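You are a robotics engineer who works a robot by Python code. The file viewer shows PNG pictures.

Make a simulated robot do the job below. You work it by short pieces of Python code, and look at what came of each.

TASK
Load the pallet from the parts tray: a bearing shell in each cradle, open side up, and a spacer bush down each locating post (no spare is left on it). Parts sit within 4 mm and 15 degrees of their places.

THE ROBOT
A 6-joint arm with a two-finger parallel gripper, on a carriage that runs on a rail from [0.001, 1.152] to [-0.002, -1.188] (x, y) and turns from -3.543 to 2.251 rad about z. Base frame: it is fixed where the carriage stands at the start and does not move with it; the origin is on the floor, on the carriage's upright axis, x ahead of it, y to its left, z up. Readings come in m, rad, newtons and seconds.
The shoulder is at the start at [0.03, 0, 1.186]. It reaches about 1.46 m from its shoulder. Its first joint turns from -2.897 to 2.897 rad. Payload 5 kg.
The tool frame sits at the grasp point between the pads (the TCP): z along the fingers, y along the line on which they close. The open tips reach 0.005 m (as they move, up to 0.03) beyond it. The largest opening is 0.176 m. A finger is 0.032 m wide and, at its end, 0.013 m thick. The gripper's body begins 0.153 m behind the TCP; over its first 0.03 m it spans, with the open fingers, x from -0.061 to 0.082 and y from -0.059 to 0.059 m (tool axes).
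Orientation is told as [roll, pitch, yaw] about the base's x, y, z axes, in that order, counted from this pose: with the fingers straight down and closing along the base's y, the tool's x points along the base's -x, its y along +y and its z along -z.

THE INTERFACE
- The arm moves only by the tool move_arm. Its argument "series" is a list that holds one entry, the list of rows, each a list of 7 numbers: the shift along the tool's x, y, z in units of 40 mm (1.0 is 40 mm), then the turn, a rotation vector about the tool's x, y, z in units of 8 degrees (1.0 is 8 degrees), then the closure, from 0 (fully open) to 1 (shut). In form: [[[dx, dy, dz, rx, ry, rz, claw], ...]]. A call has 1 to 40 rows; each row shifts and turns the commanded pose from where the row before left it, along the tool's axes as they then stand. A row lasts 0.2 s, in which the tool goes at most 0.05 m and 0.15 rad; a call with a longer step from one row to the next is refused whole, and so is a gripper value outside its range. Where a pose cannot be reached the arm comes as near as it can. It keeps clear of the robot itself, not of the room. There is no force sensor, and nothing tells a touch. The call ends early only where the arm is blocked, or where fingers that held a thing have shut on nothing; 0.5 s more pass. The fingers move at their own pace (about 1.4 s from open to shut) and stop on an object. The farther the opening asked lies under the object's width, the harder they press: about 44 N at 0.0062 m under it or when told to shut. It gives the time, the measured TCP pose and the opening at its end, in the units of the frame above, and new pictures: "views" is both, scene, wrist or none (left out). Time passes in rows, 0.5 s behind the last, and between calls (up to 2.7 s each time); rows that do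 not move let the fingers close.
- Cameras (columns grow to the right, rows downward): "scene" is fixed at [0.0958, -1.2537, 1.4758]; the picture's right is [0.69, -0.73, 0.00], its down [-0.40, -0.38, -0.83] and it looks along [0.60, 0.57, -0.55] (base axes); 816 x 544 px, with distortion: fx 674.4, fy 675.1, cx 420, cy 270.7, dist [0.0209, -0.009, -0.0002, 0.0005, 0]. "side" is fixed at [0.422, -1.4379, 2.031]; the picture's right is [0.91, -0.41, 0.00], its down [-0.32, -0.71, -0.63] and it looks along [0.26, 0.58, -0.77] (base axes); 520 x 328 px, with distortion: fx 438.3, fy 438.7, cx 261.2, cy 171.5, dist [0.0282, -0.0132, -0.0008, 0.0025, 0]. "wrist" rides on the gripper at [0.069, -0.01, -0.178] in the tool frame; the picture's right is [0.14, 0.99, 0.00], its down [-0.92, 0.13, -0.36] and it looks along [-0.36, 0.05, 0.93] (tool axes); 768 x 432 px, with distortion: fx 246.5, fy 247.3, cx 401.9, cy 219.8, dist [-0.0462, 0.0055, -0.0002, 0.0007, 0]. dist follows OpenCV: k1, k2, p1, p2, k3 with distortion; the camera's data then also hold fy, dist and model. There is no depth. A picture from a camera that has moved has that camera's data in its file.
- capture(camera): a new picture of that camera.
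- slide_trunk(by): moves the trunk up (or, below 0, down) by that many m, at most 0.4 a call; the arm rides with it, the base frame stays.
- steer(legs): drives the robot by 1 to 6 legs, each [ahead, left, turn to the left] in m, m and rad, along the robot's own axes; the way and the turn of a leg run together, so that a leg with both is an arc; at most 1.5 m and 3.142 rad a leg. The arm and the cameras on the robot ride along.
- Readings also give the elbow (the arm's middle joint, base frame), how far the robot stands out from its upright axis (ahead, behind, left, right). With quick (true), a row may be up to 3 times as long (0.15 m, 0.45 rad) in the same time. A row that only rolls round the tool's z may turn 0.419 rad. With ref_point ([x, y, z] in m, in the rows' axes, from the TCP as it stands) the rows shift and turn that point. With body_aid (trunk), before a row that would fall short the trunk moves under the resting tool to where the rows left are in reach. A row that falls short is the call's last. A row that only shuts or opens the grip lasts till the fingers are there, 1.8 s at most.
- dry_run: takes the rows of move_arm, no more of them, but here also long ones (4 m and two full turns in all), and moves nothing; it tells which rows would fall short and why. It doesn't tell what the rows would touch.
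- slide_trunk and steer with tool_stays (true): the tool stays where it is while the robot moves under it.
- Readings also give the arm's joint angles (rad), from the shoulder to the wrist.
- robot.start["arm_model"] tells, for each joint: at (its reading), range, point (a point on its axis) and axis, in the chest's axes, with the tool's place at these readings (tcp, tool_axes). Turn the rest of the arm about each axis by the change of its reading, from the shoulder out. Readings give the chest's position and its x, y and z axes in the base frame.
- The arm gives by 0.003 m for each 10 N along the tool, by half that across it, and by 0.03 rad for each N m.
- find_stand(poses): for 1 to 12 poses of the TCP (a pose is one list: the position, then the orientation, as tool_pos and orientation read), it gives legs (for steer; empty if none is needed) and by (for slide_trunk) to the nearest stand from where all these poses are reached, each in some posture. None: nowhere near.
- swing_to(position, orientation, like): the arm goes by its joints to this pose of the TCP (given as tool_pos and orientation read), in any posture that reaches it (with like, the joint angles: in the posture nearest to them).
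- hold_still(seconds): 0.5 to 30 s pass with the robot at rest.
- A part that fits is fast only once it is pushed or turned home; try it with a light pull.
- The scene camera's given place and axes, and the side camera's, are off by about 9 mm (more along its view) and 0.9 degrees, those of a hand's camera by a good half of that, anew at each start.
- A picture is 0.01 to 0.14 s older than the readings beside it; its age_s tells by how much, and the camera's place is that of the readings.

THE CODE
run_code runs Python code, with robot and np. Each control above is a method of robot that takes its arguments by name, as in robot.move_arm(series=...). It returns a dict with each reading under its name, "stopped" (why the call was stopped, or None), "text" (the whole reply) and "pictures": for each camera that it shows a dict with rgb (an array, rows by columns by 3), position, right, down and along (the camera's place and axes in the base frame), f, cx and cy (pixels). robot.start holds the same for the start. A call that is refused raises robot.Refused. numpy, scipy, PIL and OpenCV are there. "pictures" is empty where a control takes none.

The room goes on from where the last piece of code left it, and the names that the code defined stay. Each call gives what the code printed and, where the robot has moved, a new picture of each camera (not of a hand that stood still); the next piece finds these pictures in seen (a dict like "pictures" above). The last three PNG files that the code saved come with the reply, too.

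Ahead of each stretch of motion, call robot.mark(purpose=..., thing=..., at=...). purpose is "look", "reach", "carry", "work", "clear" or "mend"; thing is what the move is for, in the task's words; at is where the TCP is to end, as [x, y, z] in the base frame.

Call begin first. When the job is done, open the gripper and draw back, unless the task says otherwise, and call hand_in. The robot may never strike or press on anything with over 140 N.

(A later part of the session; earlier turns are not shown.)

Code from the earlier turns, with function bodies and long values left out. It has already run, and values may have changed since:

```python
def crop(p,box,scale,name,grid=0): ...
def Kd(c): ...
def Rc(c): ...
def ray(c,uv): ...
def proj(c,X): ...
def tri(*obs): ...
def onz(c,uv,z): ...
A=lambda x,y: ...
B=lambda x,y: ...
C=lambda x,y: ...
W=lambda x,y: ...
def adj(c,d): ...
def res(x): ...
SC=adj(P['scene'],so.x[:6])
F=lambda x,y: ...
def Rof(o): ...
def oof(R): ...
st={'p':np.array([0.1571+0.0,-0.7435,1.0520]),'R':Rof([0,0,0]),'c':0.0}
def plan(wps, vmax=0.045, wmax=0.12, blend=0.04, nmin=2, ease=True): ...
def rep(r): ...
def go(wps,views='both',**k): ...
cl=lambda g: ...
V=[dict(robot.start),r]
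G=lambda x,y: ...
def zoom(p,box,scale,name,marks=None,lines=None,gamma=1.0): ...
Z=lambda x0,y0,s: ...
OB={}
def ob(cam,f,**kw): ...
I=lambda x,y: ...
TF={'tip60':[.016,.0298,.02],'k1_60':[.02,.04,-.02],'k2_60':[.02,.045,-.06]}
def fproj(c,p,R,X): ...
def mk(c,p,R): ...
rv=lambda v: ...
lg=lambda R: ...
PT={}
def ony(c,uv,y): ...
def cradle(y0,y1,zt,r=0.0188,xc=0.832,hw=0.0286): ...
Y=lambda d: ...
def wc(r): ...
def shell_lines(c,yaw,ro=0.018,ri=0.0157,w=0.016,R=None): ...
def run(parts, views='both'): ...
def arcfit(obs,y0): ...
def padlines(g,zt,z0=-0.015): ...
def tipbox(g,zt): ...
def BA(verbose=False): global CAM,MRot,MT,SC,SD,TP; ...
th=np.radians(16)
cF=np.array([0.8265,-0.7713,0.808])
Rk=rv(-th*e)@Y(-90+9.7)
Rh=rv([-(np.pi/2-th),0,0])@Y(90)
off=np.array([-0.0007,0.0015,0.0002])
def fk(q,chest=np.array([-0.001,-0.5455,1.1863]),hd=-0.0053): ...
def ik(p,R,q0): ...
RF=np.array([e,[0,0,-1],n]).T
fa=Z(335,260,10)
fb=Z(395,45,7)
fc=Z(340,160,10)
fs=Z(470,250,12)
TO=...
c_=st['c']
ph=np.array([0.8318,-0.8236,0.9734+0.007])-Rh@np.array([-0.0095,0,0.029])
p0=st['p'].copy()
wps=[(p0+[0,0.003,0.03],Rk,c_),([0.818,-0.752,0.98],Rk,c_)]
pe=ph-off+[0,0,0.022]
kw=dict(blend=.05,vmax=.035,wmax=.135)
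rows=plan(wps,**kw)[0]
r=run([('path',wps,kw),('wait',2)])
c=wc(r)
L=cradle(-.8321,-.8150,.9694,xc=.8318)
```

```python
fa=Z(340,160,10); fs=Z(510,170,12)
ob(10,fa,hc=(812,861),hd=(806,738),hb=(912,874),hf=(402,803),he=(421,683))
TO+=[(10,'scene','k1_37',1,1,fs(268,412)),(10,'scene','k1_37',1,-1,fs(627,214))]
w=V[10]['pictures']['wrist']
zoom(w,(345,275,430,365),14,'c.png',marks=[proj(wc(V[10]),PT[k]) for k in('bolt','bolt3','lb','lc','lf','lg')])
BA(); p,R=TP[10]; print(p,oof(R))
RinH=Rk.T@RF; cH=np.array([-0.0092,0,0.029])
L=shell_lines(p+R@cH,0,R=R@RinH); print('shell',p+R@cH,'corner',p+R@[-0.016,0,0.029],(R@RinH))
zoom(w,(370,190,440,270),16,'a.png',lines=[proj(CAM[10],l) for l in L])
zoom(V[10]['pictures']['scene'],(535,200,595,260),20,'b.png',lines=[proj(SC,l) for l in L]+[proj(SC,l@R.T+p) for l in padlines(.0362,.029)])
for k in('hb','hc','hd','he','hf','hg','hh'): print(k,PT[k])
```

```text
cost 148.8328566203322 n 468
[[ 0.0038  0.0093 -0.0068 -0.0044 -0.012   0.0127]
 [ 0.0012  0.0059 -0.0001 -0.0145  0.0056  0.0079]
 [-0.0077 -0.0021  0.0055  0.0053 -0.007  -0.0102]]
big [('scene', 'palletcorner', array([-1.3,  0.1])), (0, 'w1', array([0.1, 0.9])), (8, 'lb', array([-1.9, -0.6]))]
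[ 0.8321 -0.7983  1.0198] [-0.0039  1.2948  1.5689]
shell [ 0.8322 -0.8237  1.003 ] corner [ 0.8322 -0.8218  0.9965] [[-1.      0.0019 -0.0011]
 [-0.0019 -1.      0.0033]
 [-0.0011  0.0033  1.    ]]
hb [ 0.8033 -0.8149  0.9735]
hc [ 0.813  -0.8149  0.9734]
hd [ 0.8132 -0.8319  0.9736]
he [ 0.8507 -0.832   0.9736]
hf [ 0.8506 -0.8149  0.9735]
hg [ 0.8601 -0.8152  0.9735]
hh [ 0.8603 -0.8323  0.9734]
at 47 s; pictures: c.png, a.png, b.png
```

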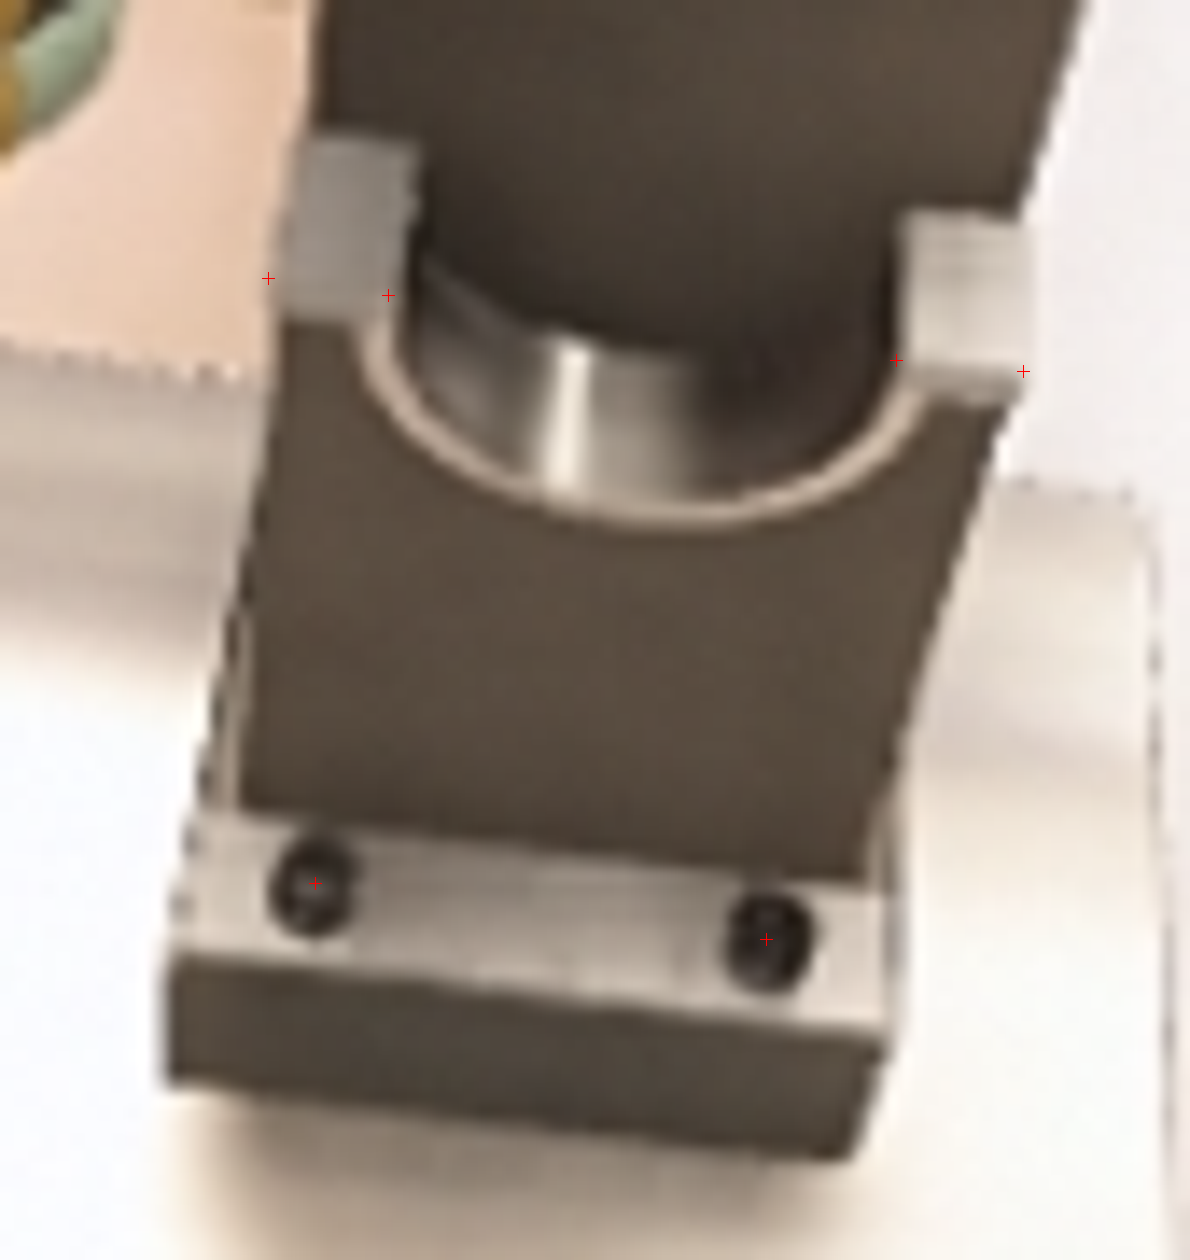

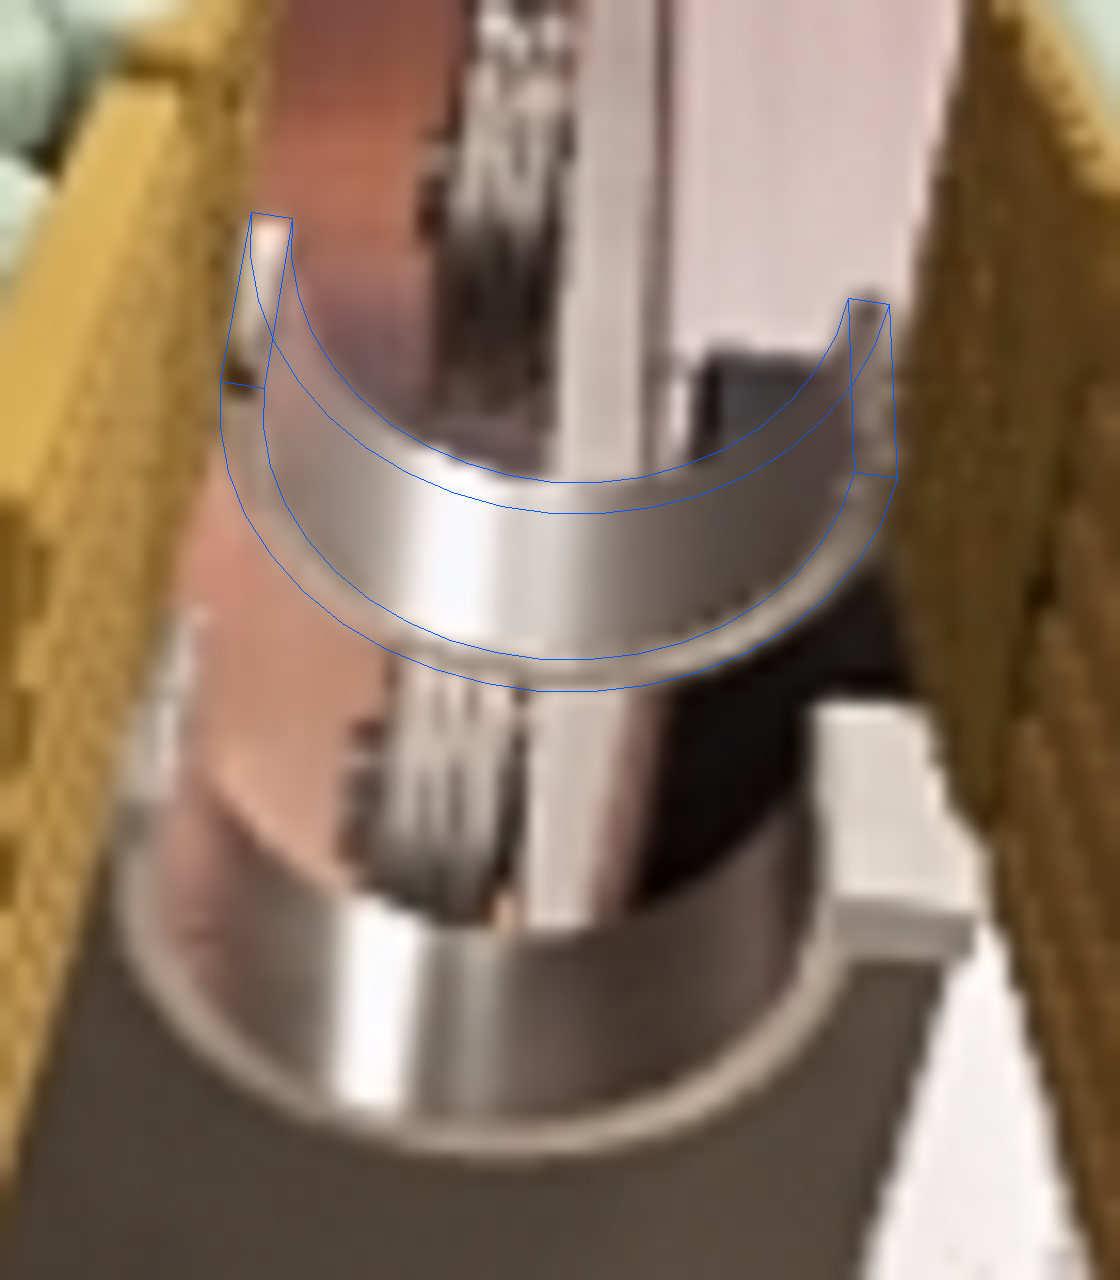

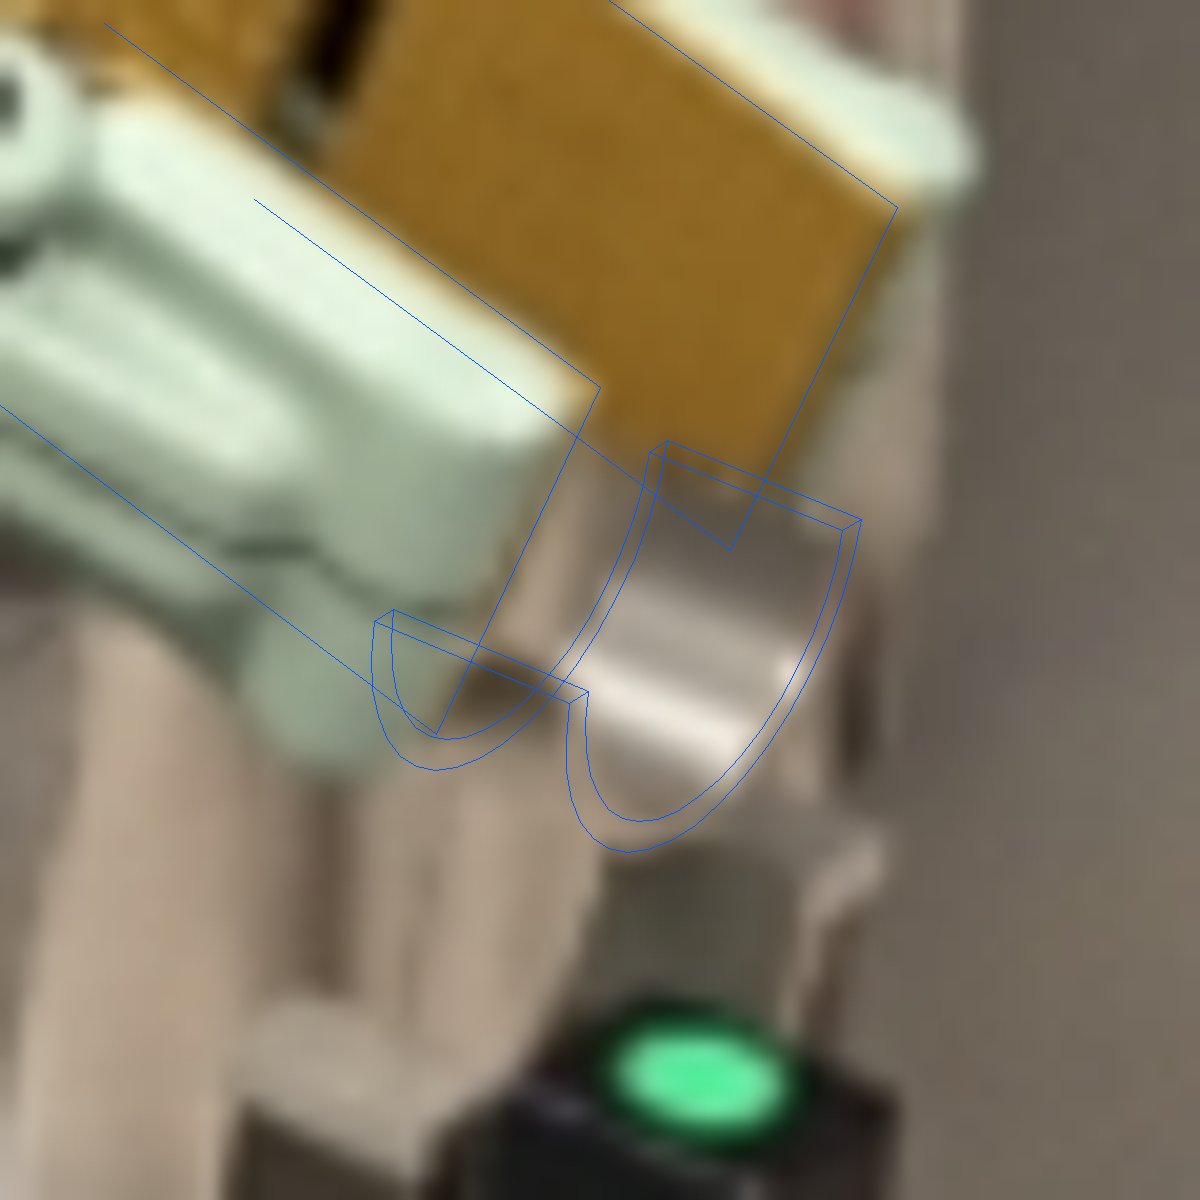

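```python
p0=st['p'].copy()
r=run([('path',[(p0+[-0.0003,0.0002,-0.021],Rh,c_)],dict(vmax=0.008)),('wait',2)]); print(r['chest axes'],fk(r['joint angles'])[0])
pre=r
if abs(r['chest axes'][2][0])<0.00025:
    r=run([('grip',0.050)])
c=wc(r)
zoom(pre['pictures']['wrist'],(360,180,450,280),12,'c.png')
zoom(c,(360,180,450,280),12,'a.png',lines=[proj(c,l) for l in shell_lines(np.array([.8319,-.8235,.9688]),0)])
zoom(r['pictures']['scene'],(525,210,595,280),17,'b.png')
```

```text
t 48.2 pos [0.8329, -0.7996, 0.9993] ori [-0.009, 1.296, 1.565] gap 0.0362 stopped None | cmd [ 0.8322 -0.7996  0.9983] [-0.      1.2915  1.5708]
[[1.0, -0.0053, 0.0], [0.0053, 1.0, 0.0], [0.0, 0.0, 1.0]] [ 0.833  -0.797   0.9985]
t 48.8 pos [0.8329, -0.7997, 0.9992] ori [-0.009, 1.296, 1.565] gap 0.0502 stopped None | cmd [ 0.8322 -0.7996  0.9983] [-0.      1.2915  1.5708]
at 49 s; pictures: scene, wrist, side, c.png, a.png, b.png
```

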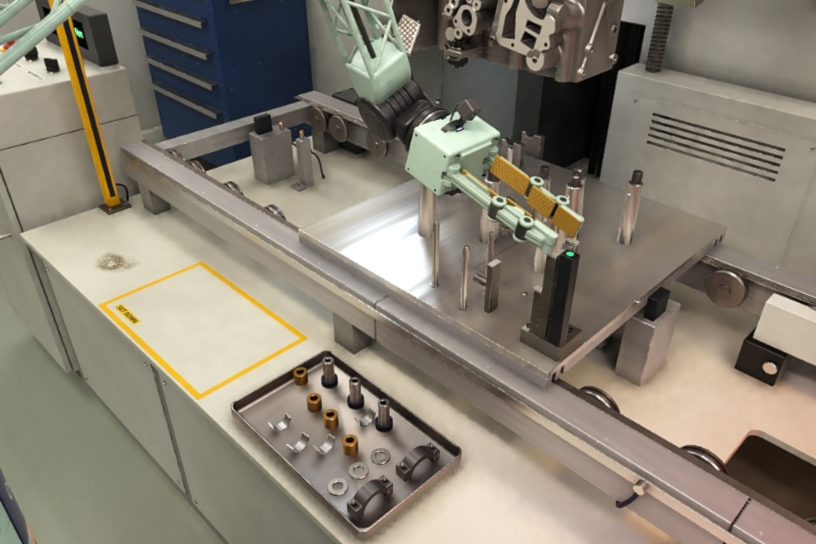

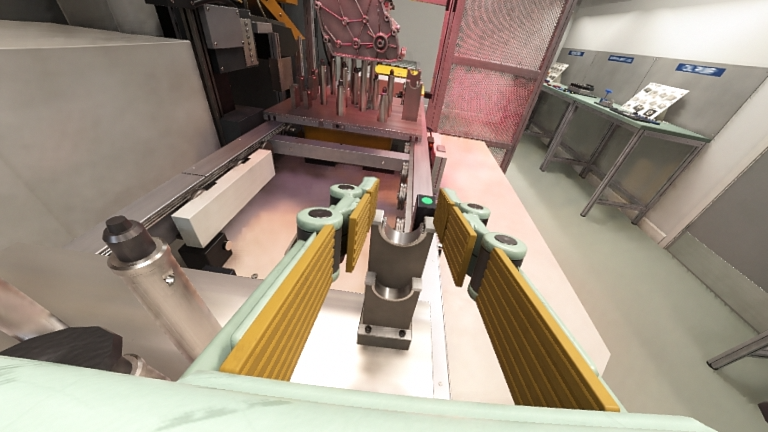

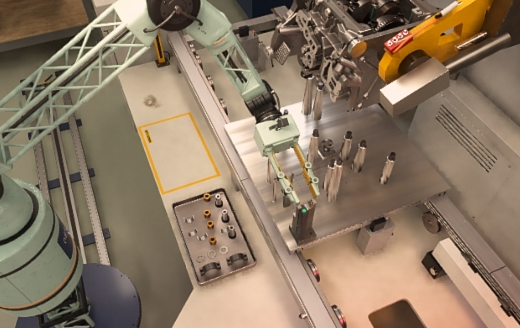

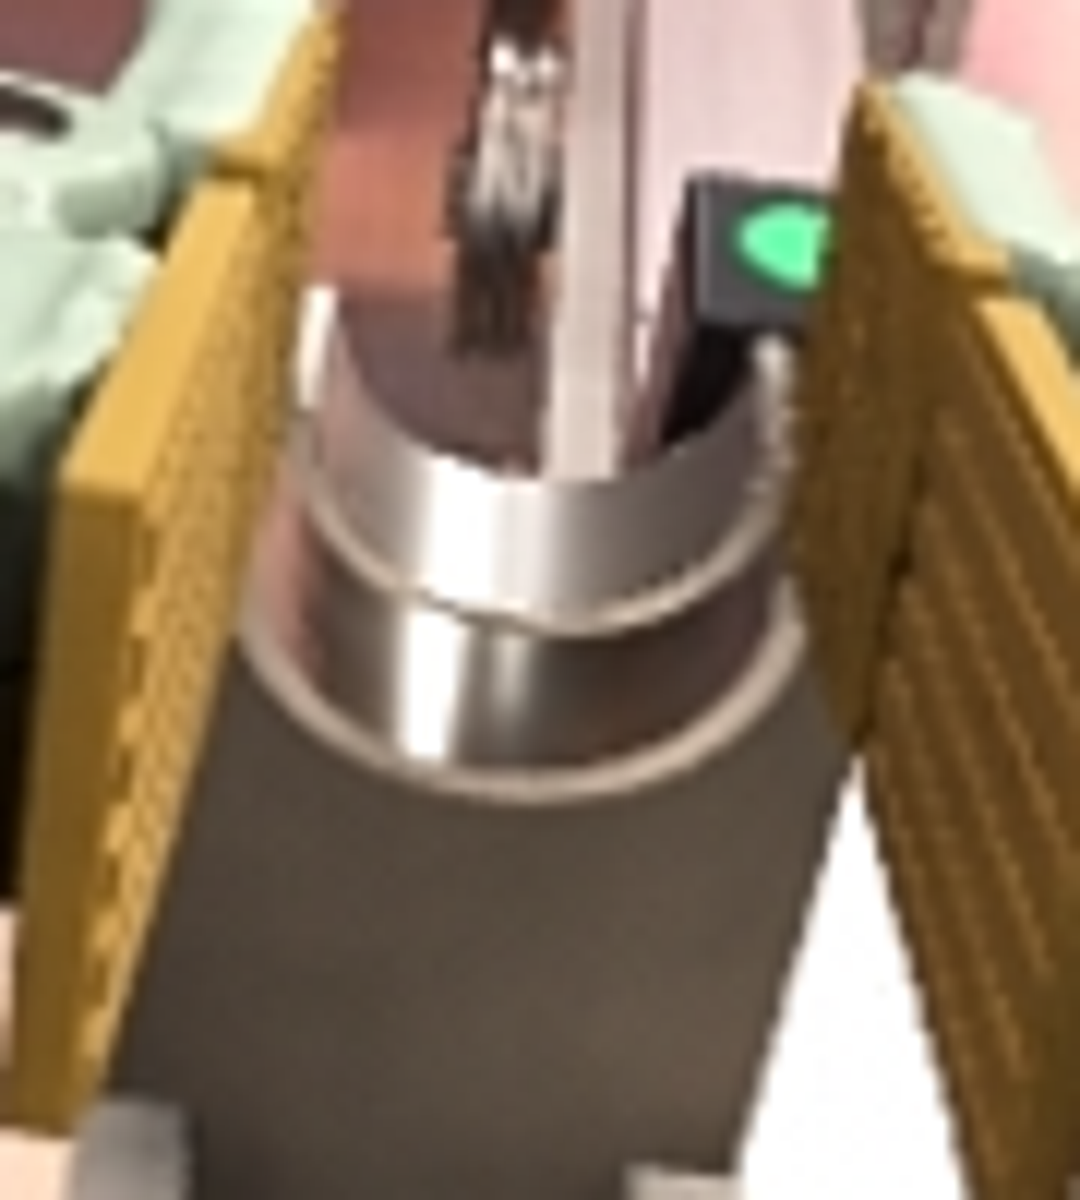

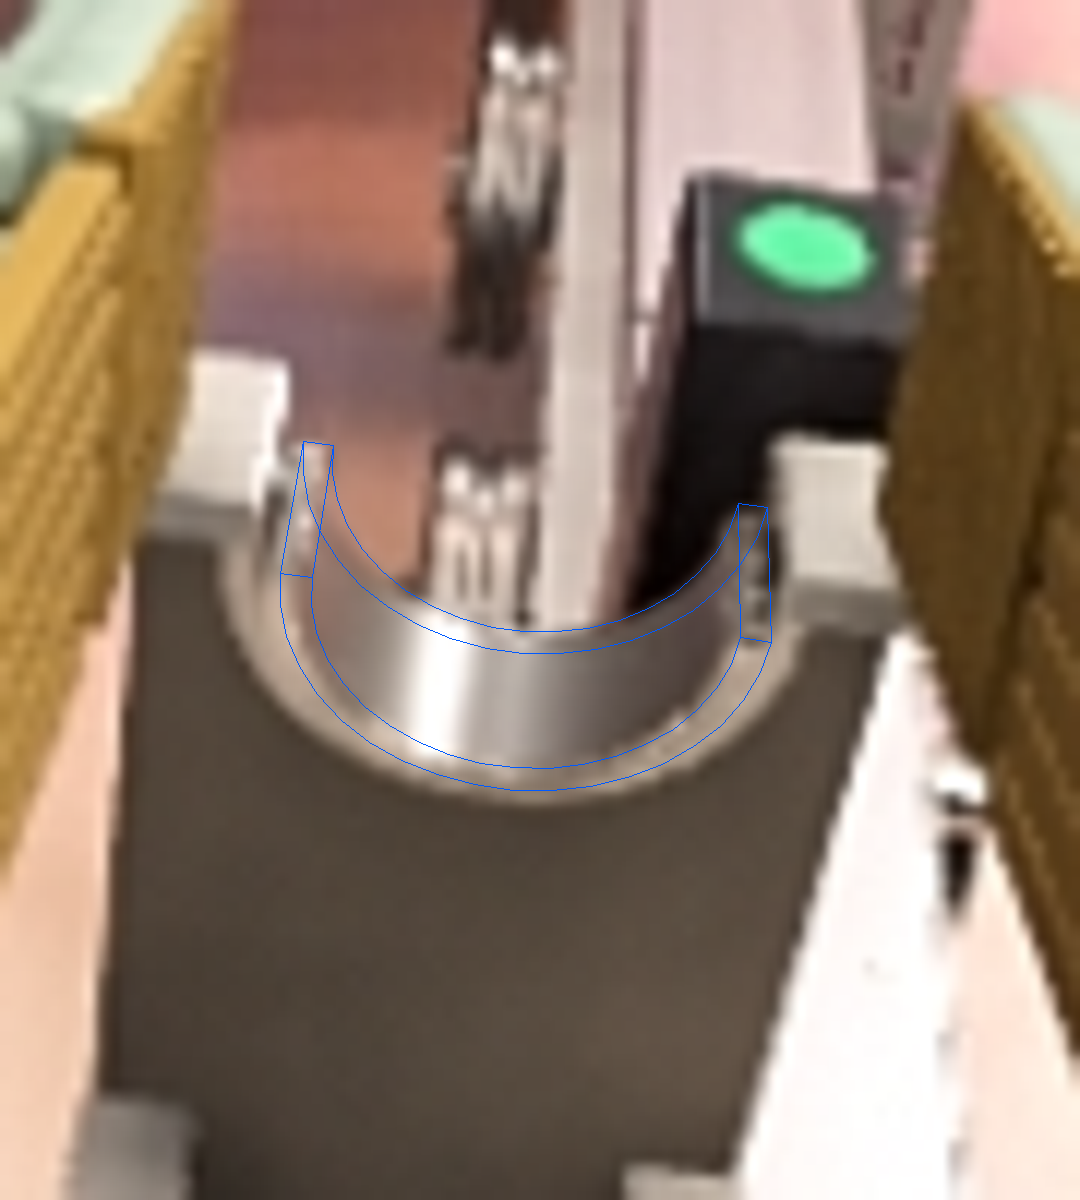

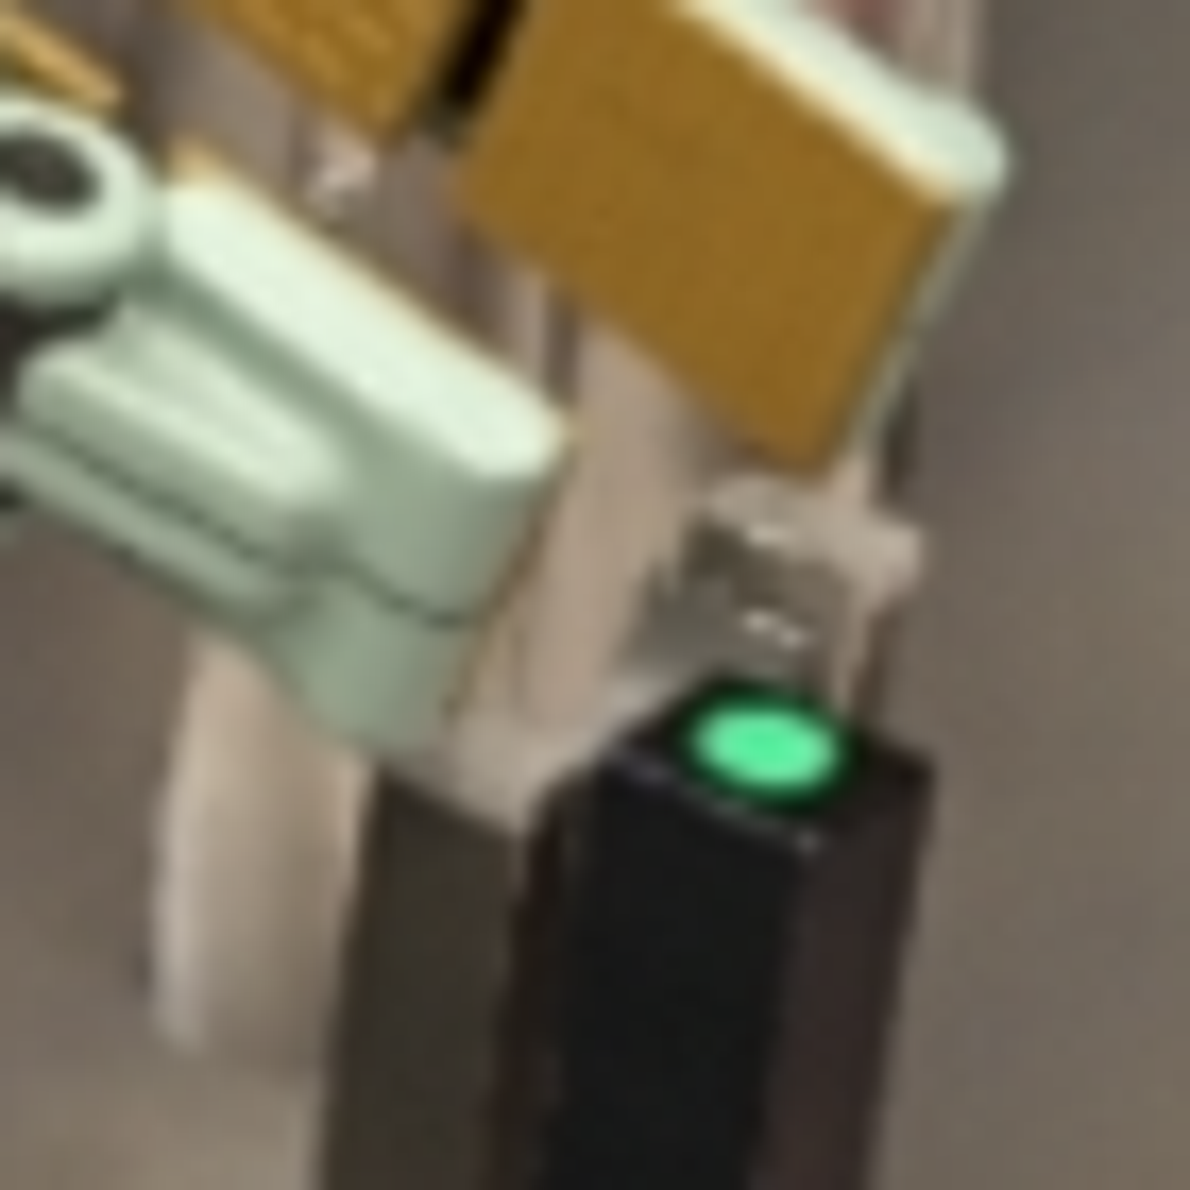

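```python
V.append(r)
def joints_along(rows,q0):
    p,R=st['p'].copy(),st['R'].copy(); q=np.array(q0); out=[]
    for w in rows:
        p=p+R@(np.array(w[:3])*.04); R=R@rv(np.array(w[3:6])*np.radians(8)); q=ik(p,R,q); out.append(np.r_[p,q])
    return np.array(out)
cC=(PT['C0']+PT['C1'])/2; cC[2]=0.621; yC=np.degrees(np.arctan2(*(PT['C1']-PT['C0'])[1::-1])); print(cC,yC,[PT[k][2] for k in('B0','B1','C0','C1','D0','D1')])
Rg=Y(-90+yC); pg=cC+Rg[:,0]*0.0125+[0,0,0.029-0.0045]
g=cl(0.05); T_=lambda t,y:rv([-np.radians(t),0,0])@Y(y)
p0=st['p'].copy()
robot.mark(purpose='clear',thing='bearing shell in the high cradle',at=[0.825,-0.78,1.025])
r=run([('path',[([0.828,-0.782,1.022],Rh,g)],dict(vmax=.02))],views='wrist'); rc=r
wps=[([0.78,-0.75,1.04],T_(52,60),g),([0.72,-0.70,1.02],T_(24,20),g),([0.655,-0.63,0.96],T_(0,-20),g),(pg+[0.012,-0.012,0.10],T_(0,-88),cl(0.048)),(pg+[0,0,0.016],Rg,cl(0.047))]
kw=dict(blend=.06,vmax=.04,wmax=.14)
rows=plan(wps,**kw)[0]; J=joints_along(rows,r['joint angles']); print(len(rows),np.abs(np.diff(J[:,3:],axis=0)).max(0)); d=robot.dry_run(series=[rows])['text']; print(d)
assert np.abs(np.diff(J[:,3:],axis=0)).max()<.45 and 'every row' in d
robot.mark(purpose='reach',thing='bearing shell',at=[float(v) for v in pg])
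r=run([('path',wps,kw),('wait',1)]); V.append(r)
c=wc(r)
zoom(c,(350,160,470,270),11,'a.png',lines=[proj(c,l) for l in shell_lines(cC,yC)])
zoom(c,(380,60,640,350),5,'b.png',marks=[proj(c,PT[k]) for k in('bush1','bush2','bush3','bush4','pin1','pin2','w2','w3')])
zoom(rc['pictures']['wrist'],(350,200,450,300),12,'c.png')
```

```text
[ 0.5282 -0.5075  0.621 ] -4.573922021956637 [np.float64(0.6218928079118101), np.float64(0.6217143137805794), np.float64(0.6202210973563047), np.float64(0.6208169078694673), np.float64(0.6217063060244492), np.float64(0.6216234359512344)]
t 49.7 pos [0.8286, -0.781, 1.0206] ori [-0.009, 1.293, 1.565] gap 0.0502 stopped None | cmd [ 0.828 -0.782  1.022] [-0.      1.2915  1.5708]
29 [0.0277 0.0677 0.     0.0416 0.1413 0.0752 0.1682]
every row is in reach
t 56.0 pos [0.5295, -0.4934, 0.6606] ori [0.002, -0.004, -1.647] gap 0.0471 stopped None | cmd [ 0.5292 -0.4951  0.6615] [ 0.      0.     -1.6506]
at 56 s; pictures: scene, wrist, side, a.png, b.png, c.png
```

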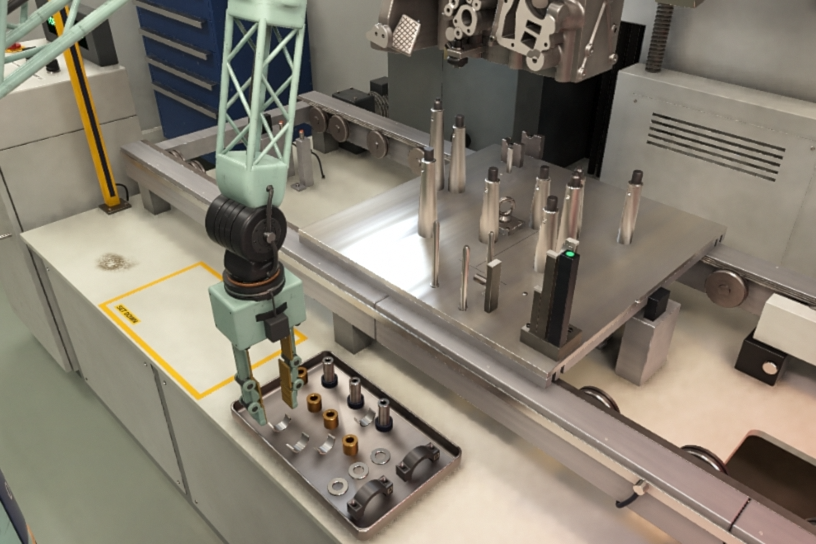

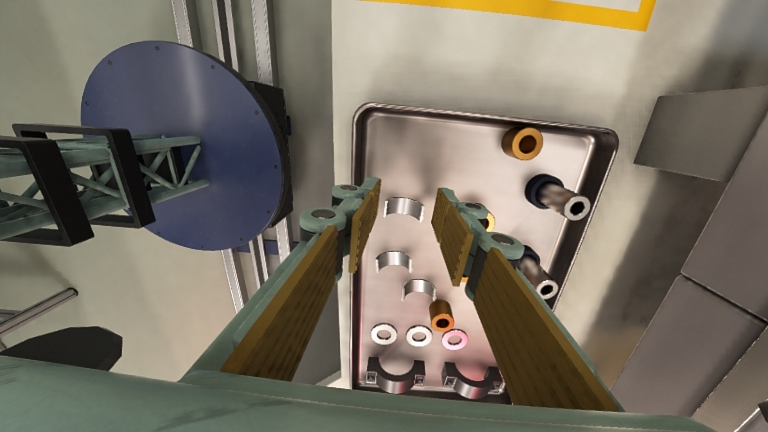

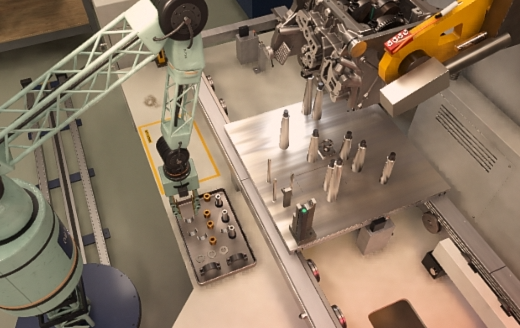

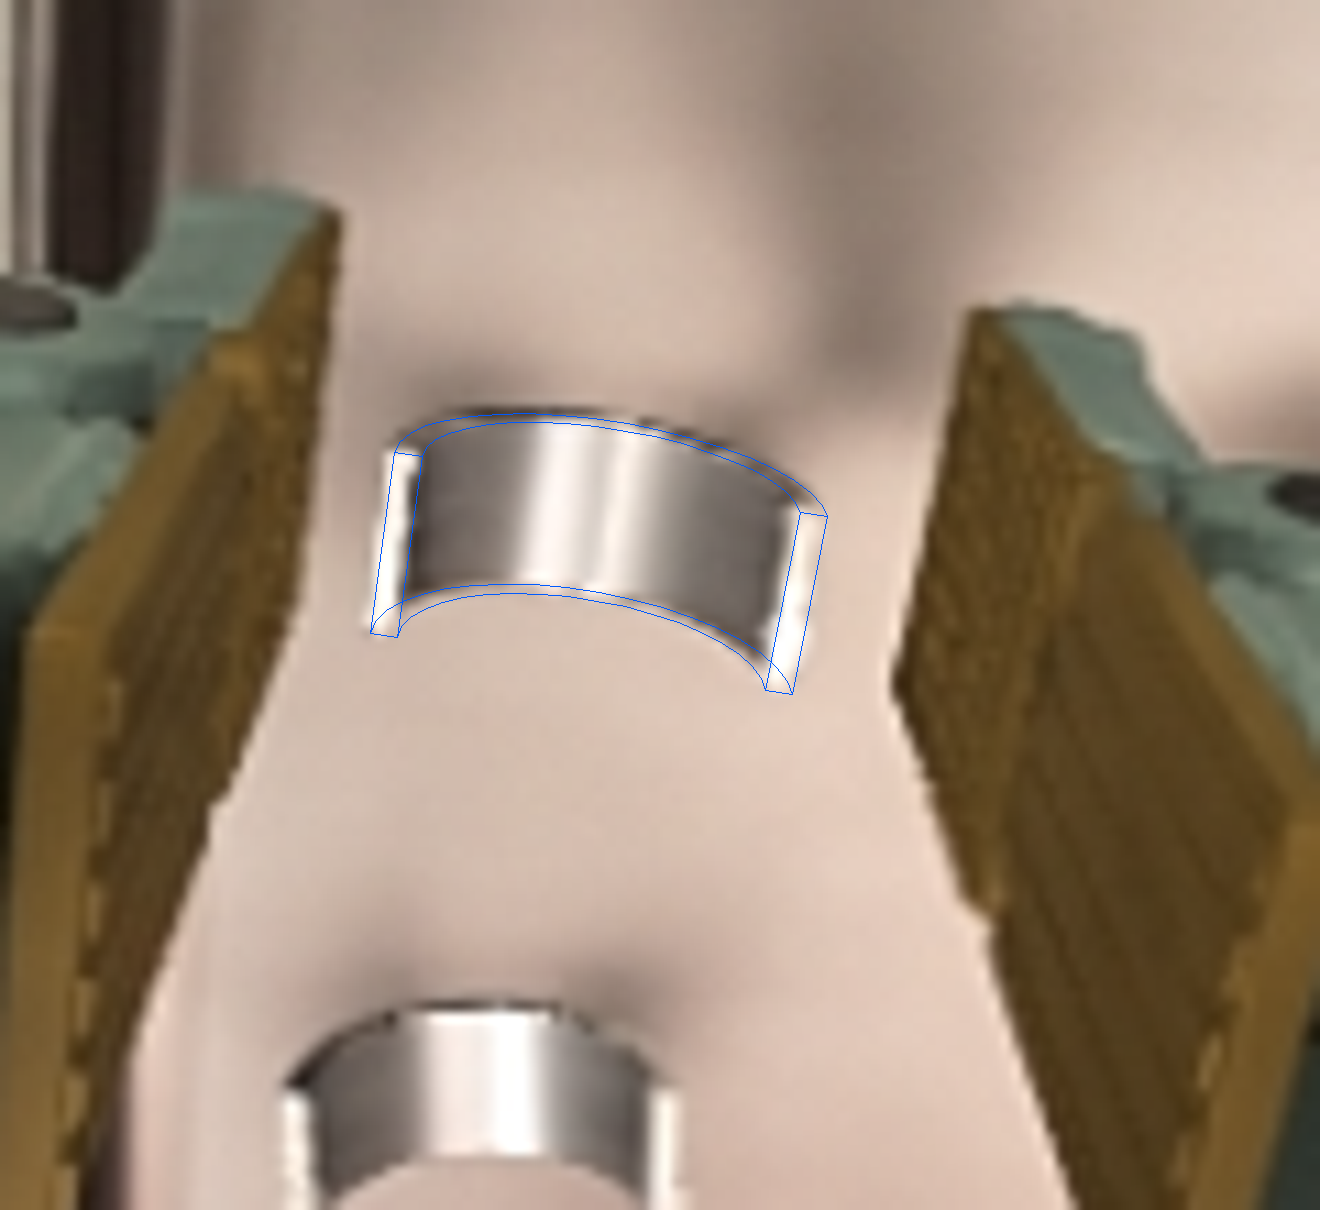

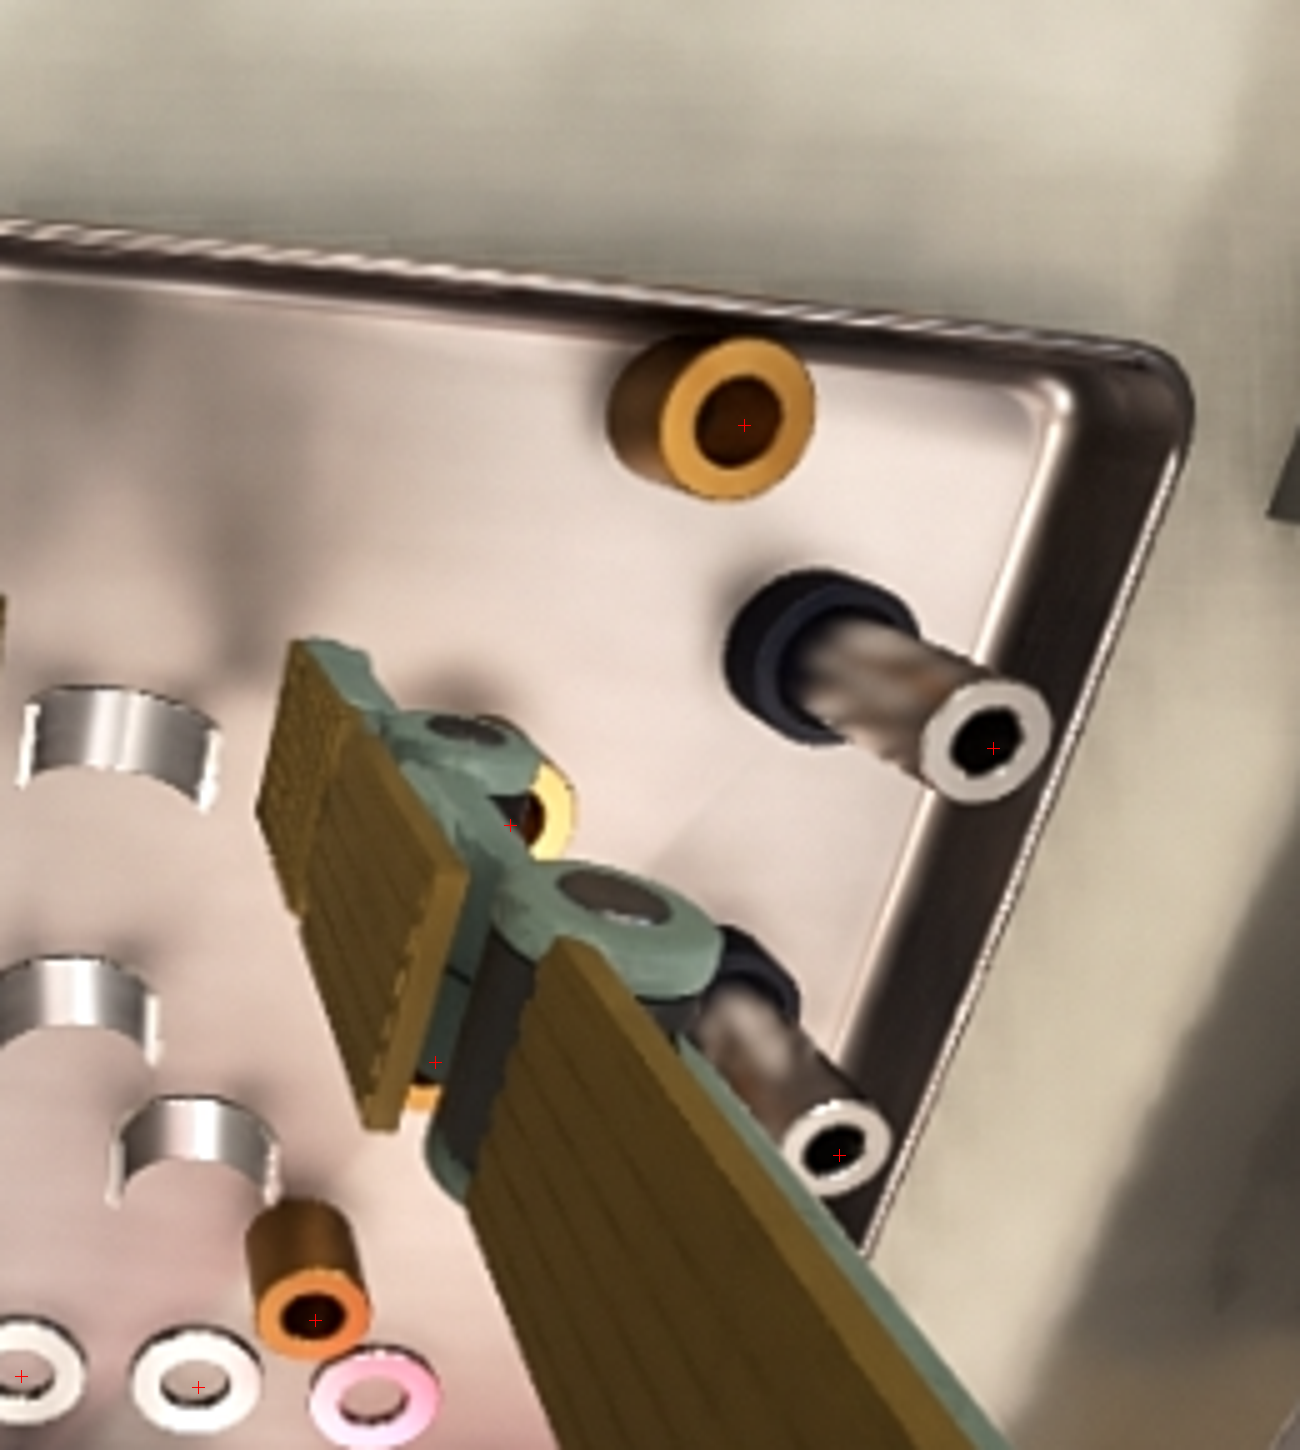

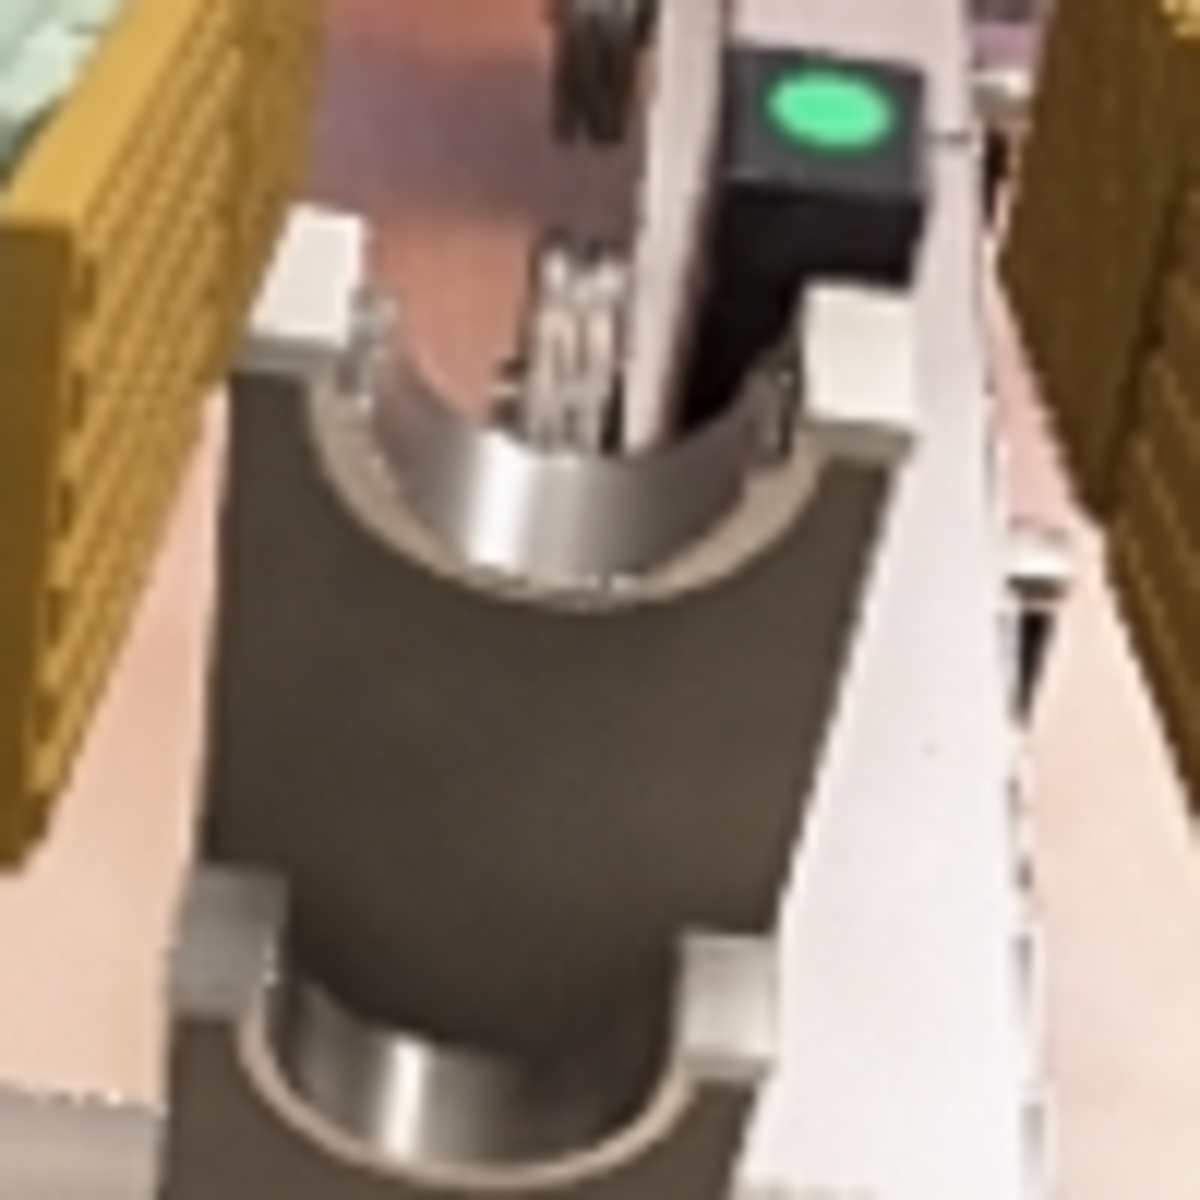

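```python
p0=st['p'].copy()
r=run([('path',[([p0[0]-0.0004,p0[1]-0.001,0.6468],Rg,st['c'])],dict(vmax=0.012)),('wait',1),('grip',0.032),('wait',1)]); rgr=r
c=wc(r)
zoom(c,(350,160,470,270),11,'a.png',lines=[proj(c,l) for l in shell_lines(cC,yC)])
zoom(r['pictures']['scene'],(235,370,325,450),14,'b.png')
print(fk(r['joint angles'])[0],Rof(r['orientation']).T@(cC-r['tool_pos']))
```

```text
t 57.6 pos [0.5292, -0.4944, 0.6465] ori [-0.003, -0.003, -1.648] gap 0.0368 stopped None | cmd [ 0.5288 -0.4961  0.6468] [ 0.      0.     -1.6506]
[ 0.5294 -0.4932  0.6462] [-0.0131  0.0001  0.0255]
at 58 s; pictures: scene, wrist, side, a.png, b.png
```

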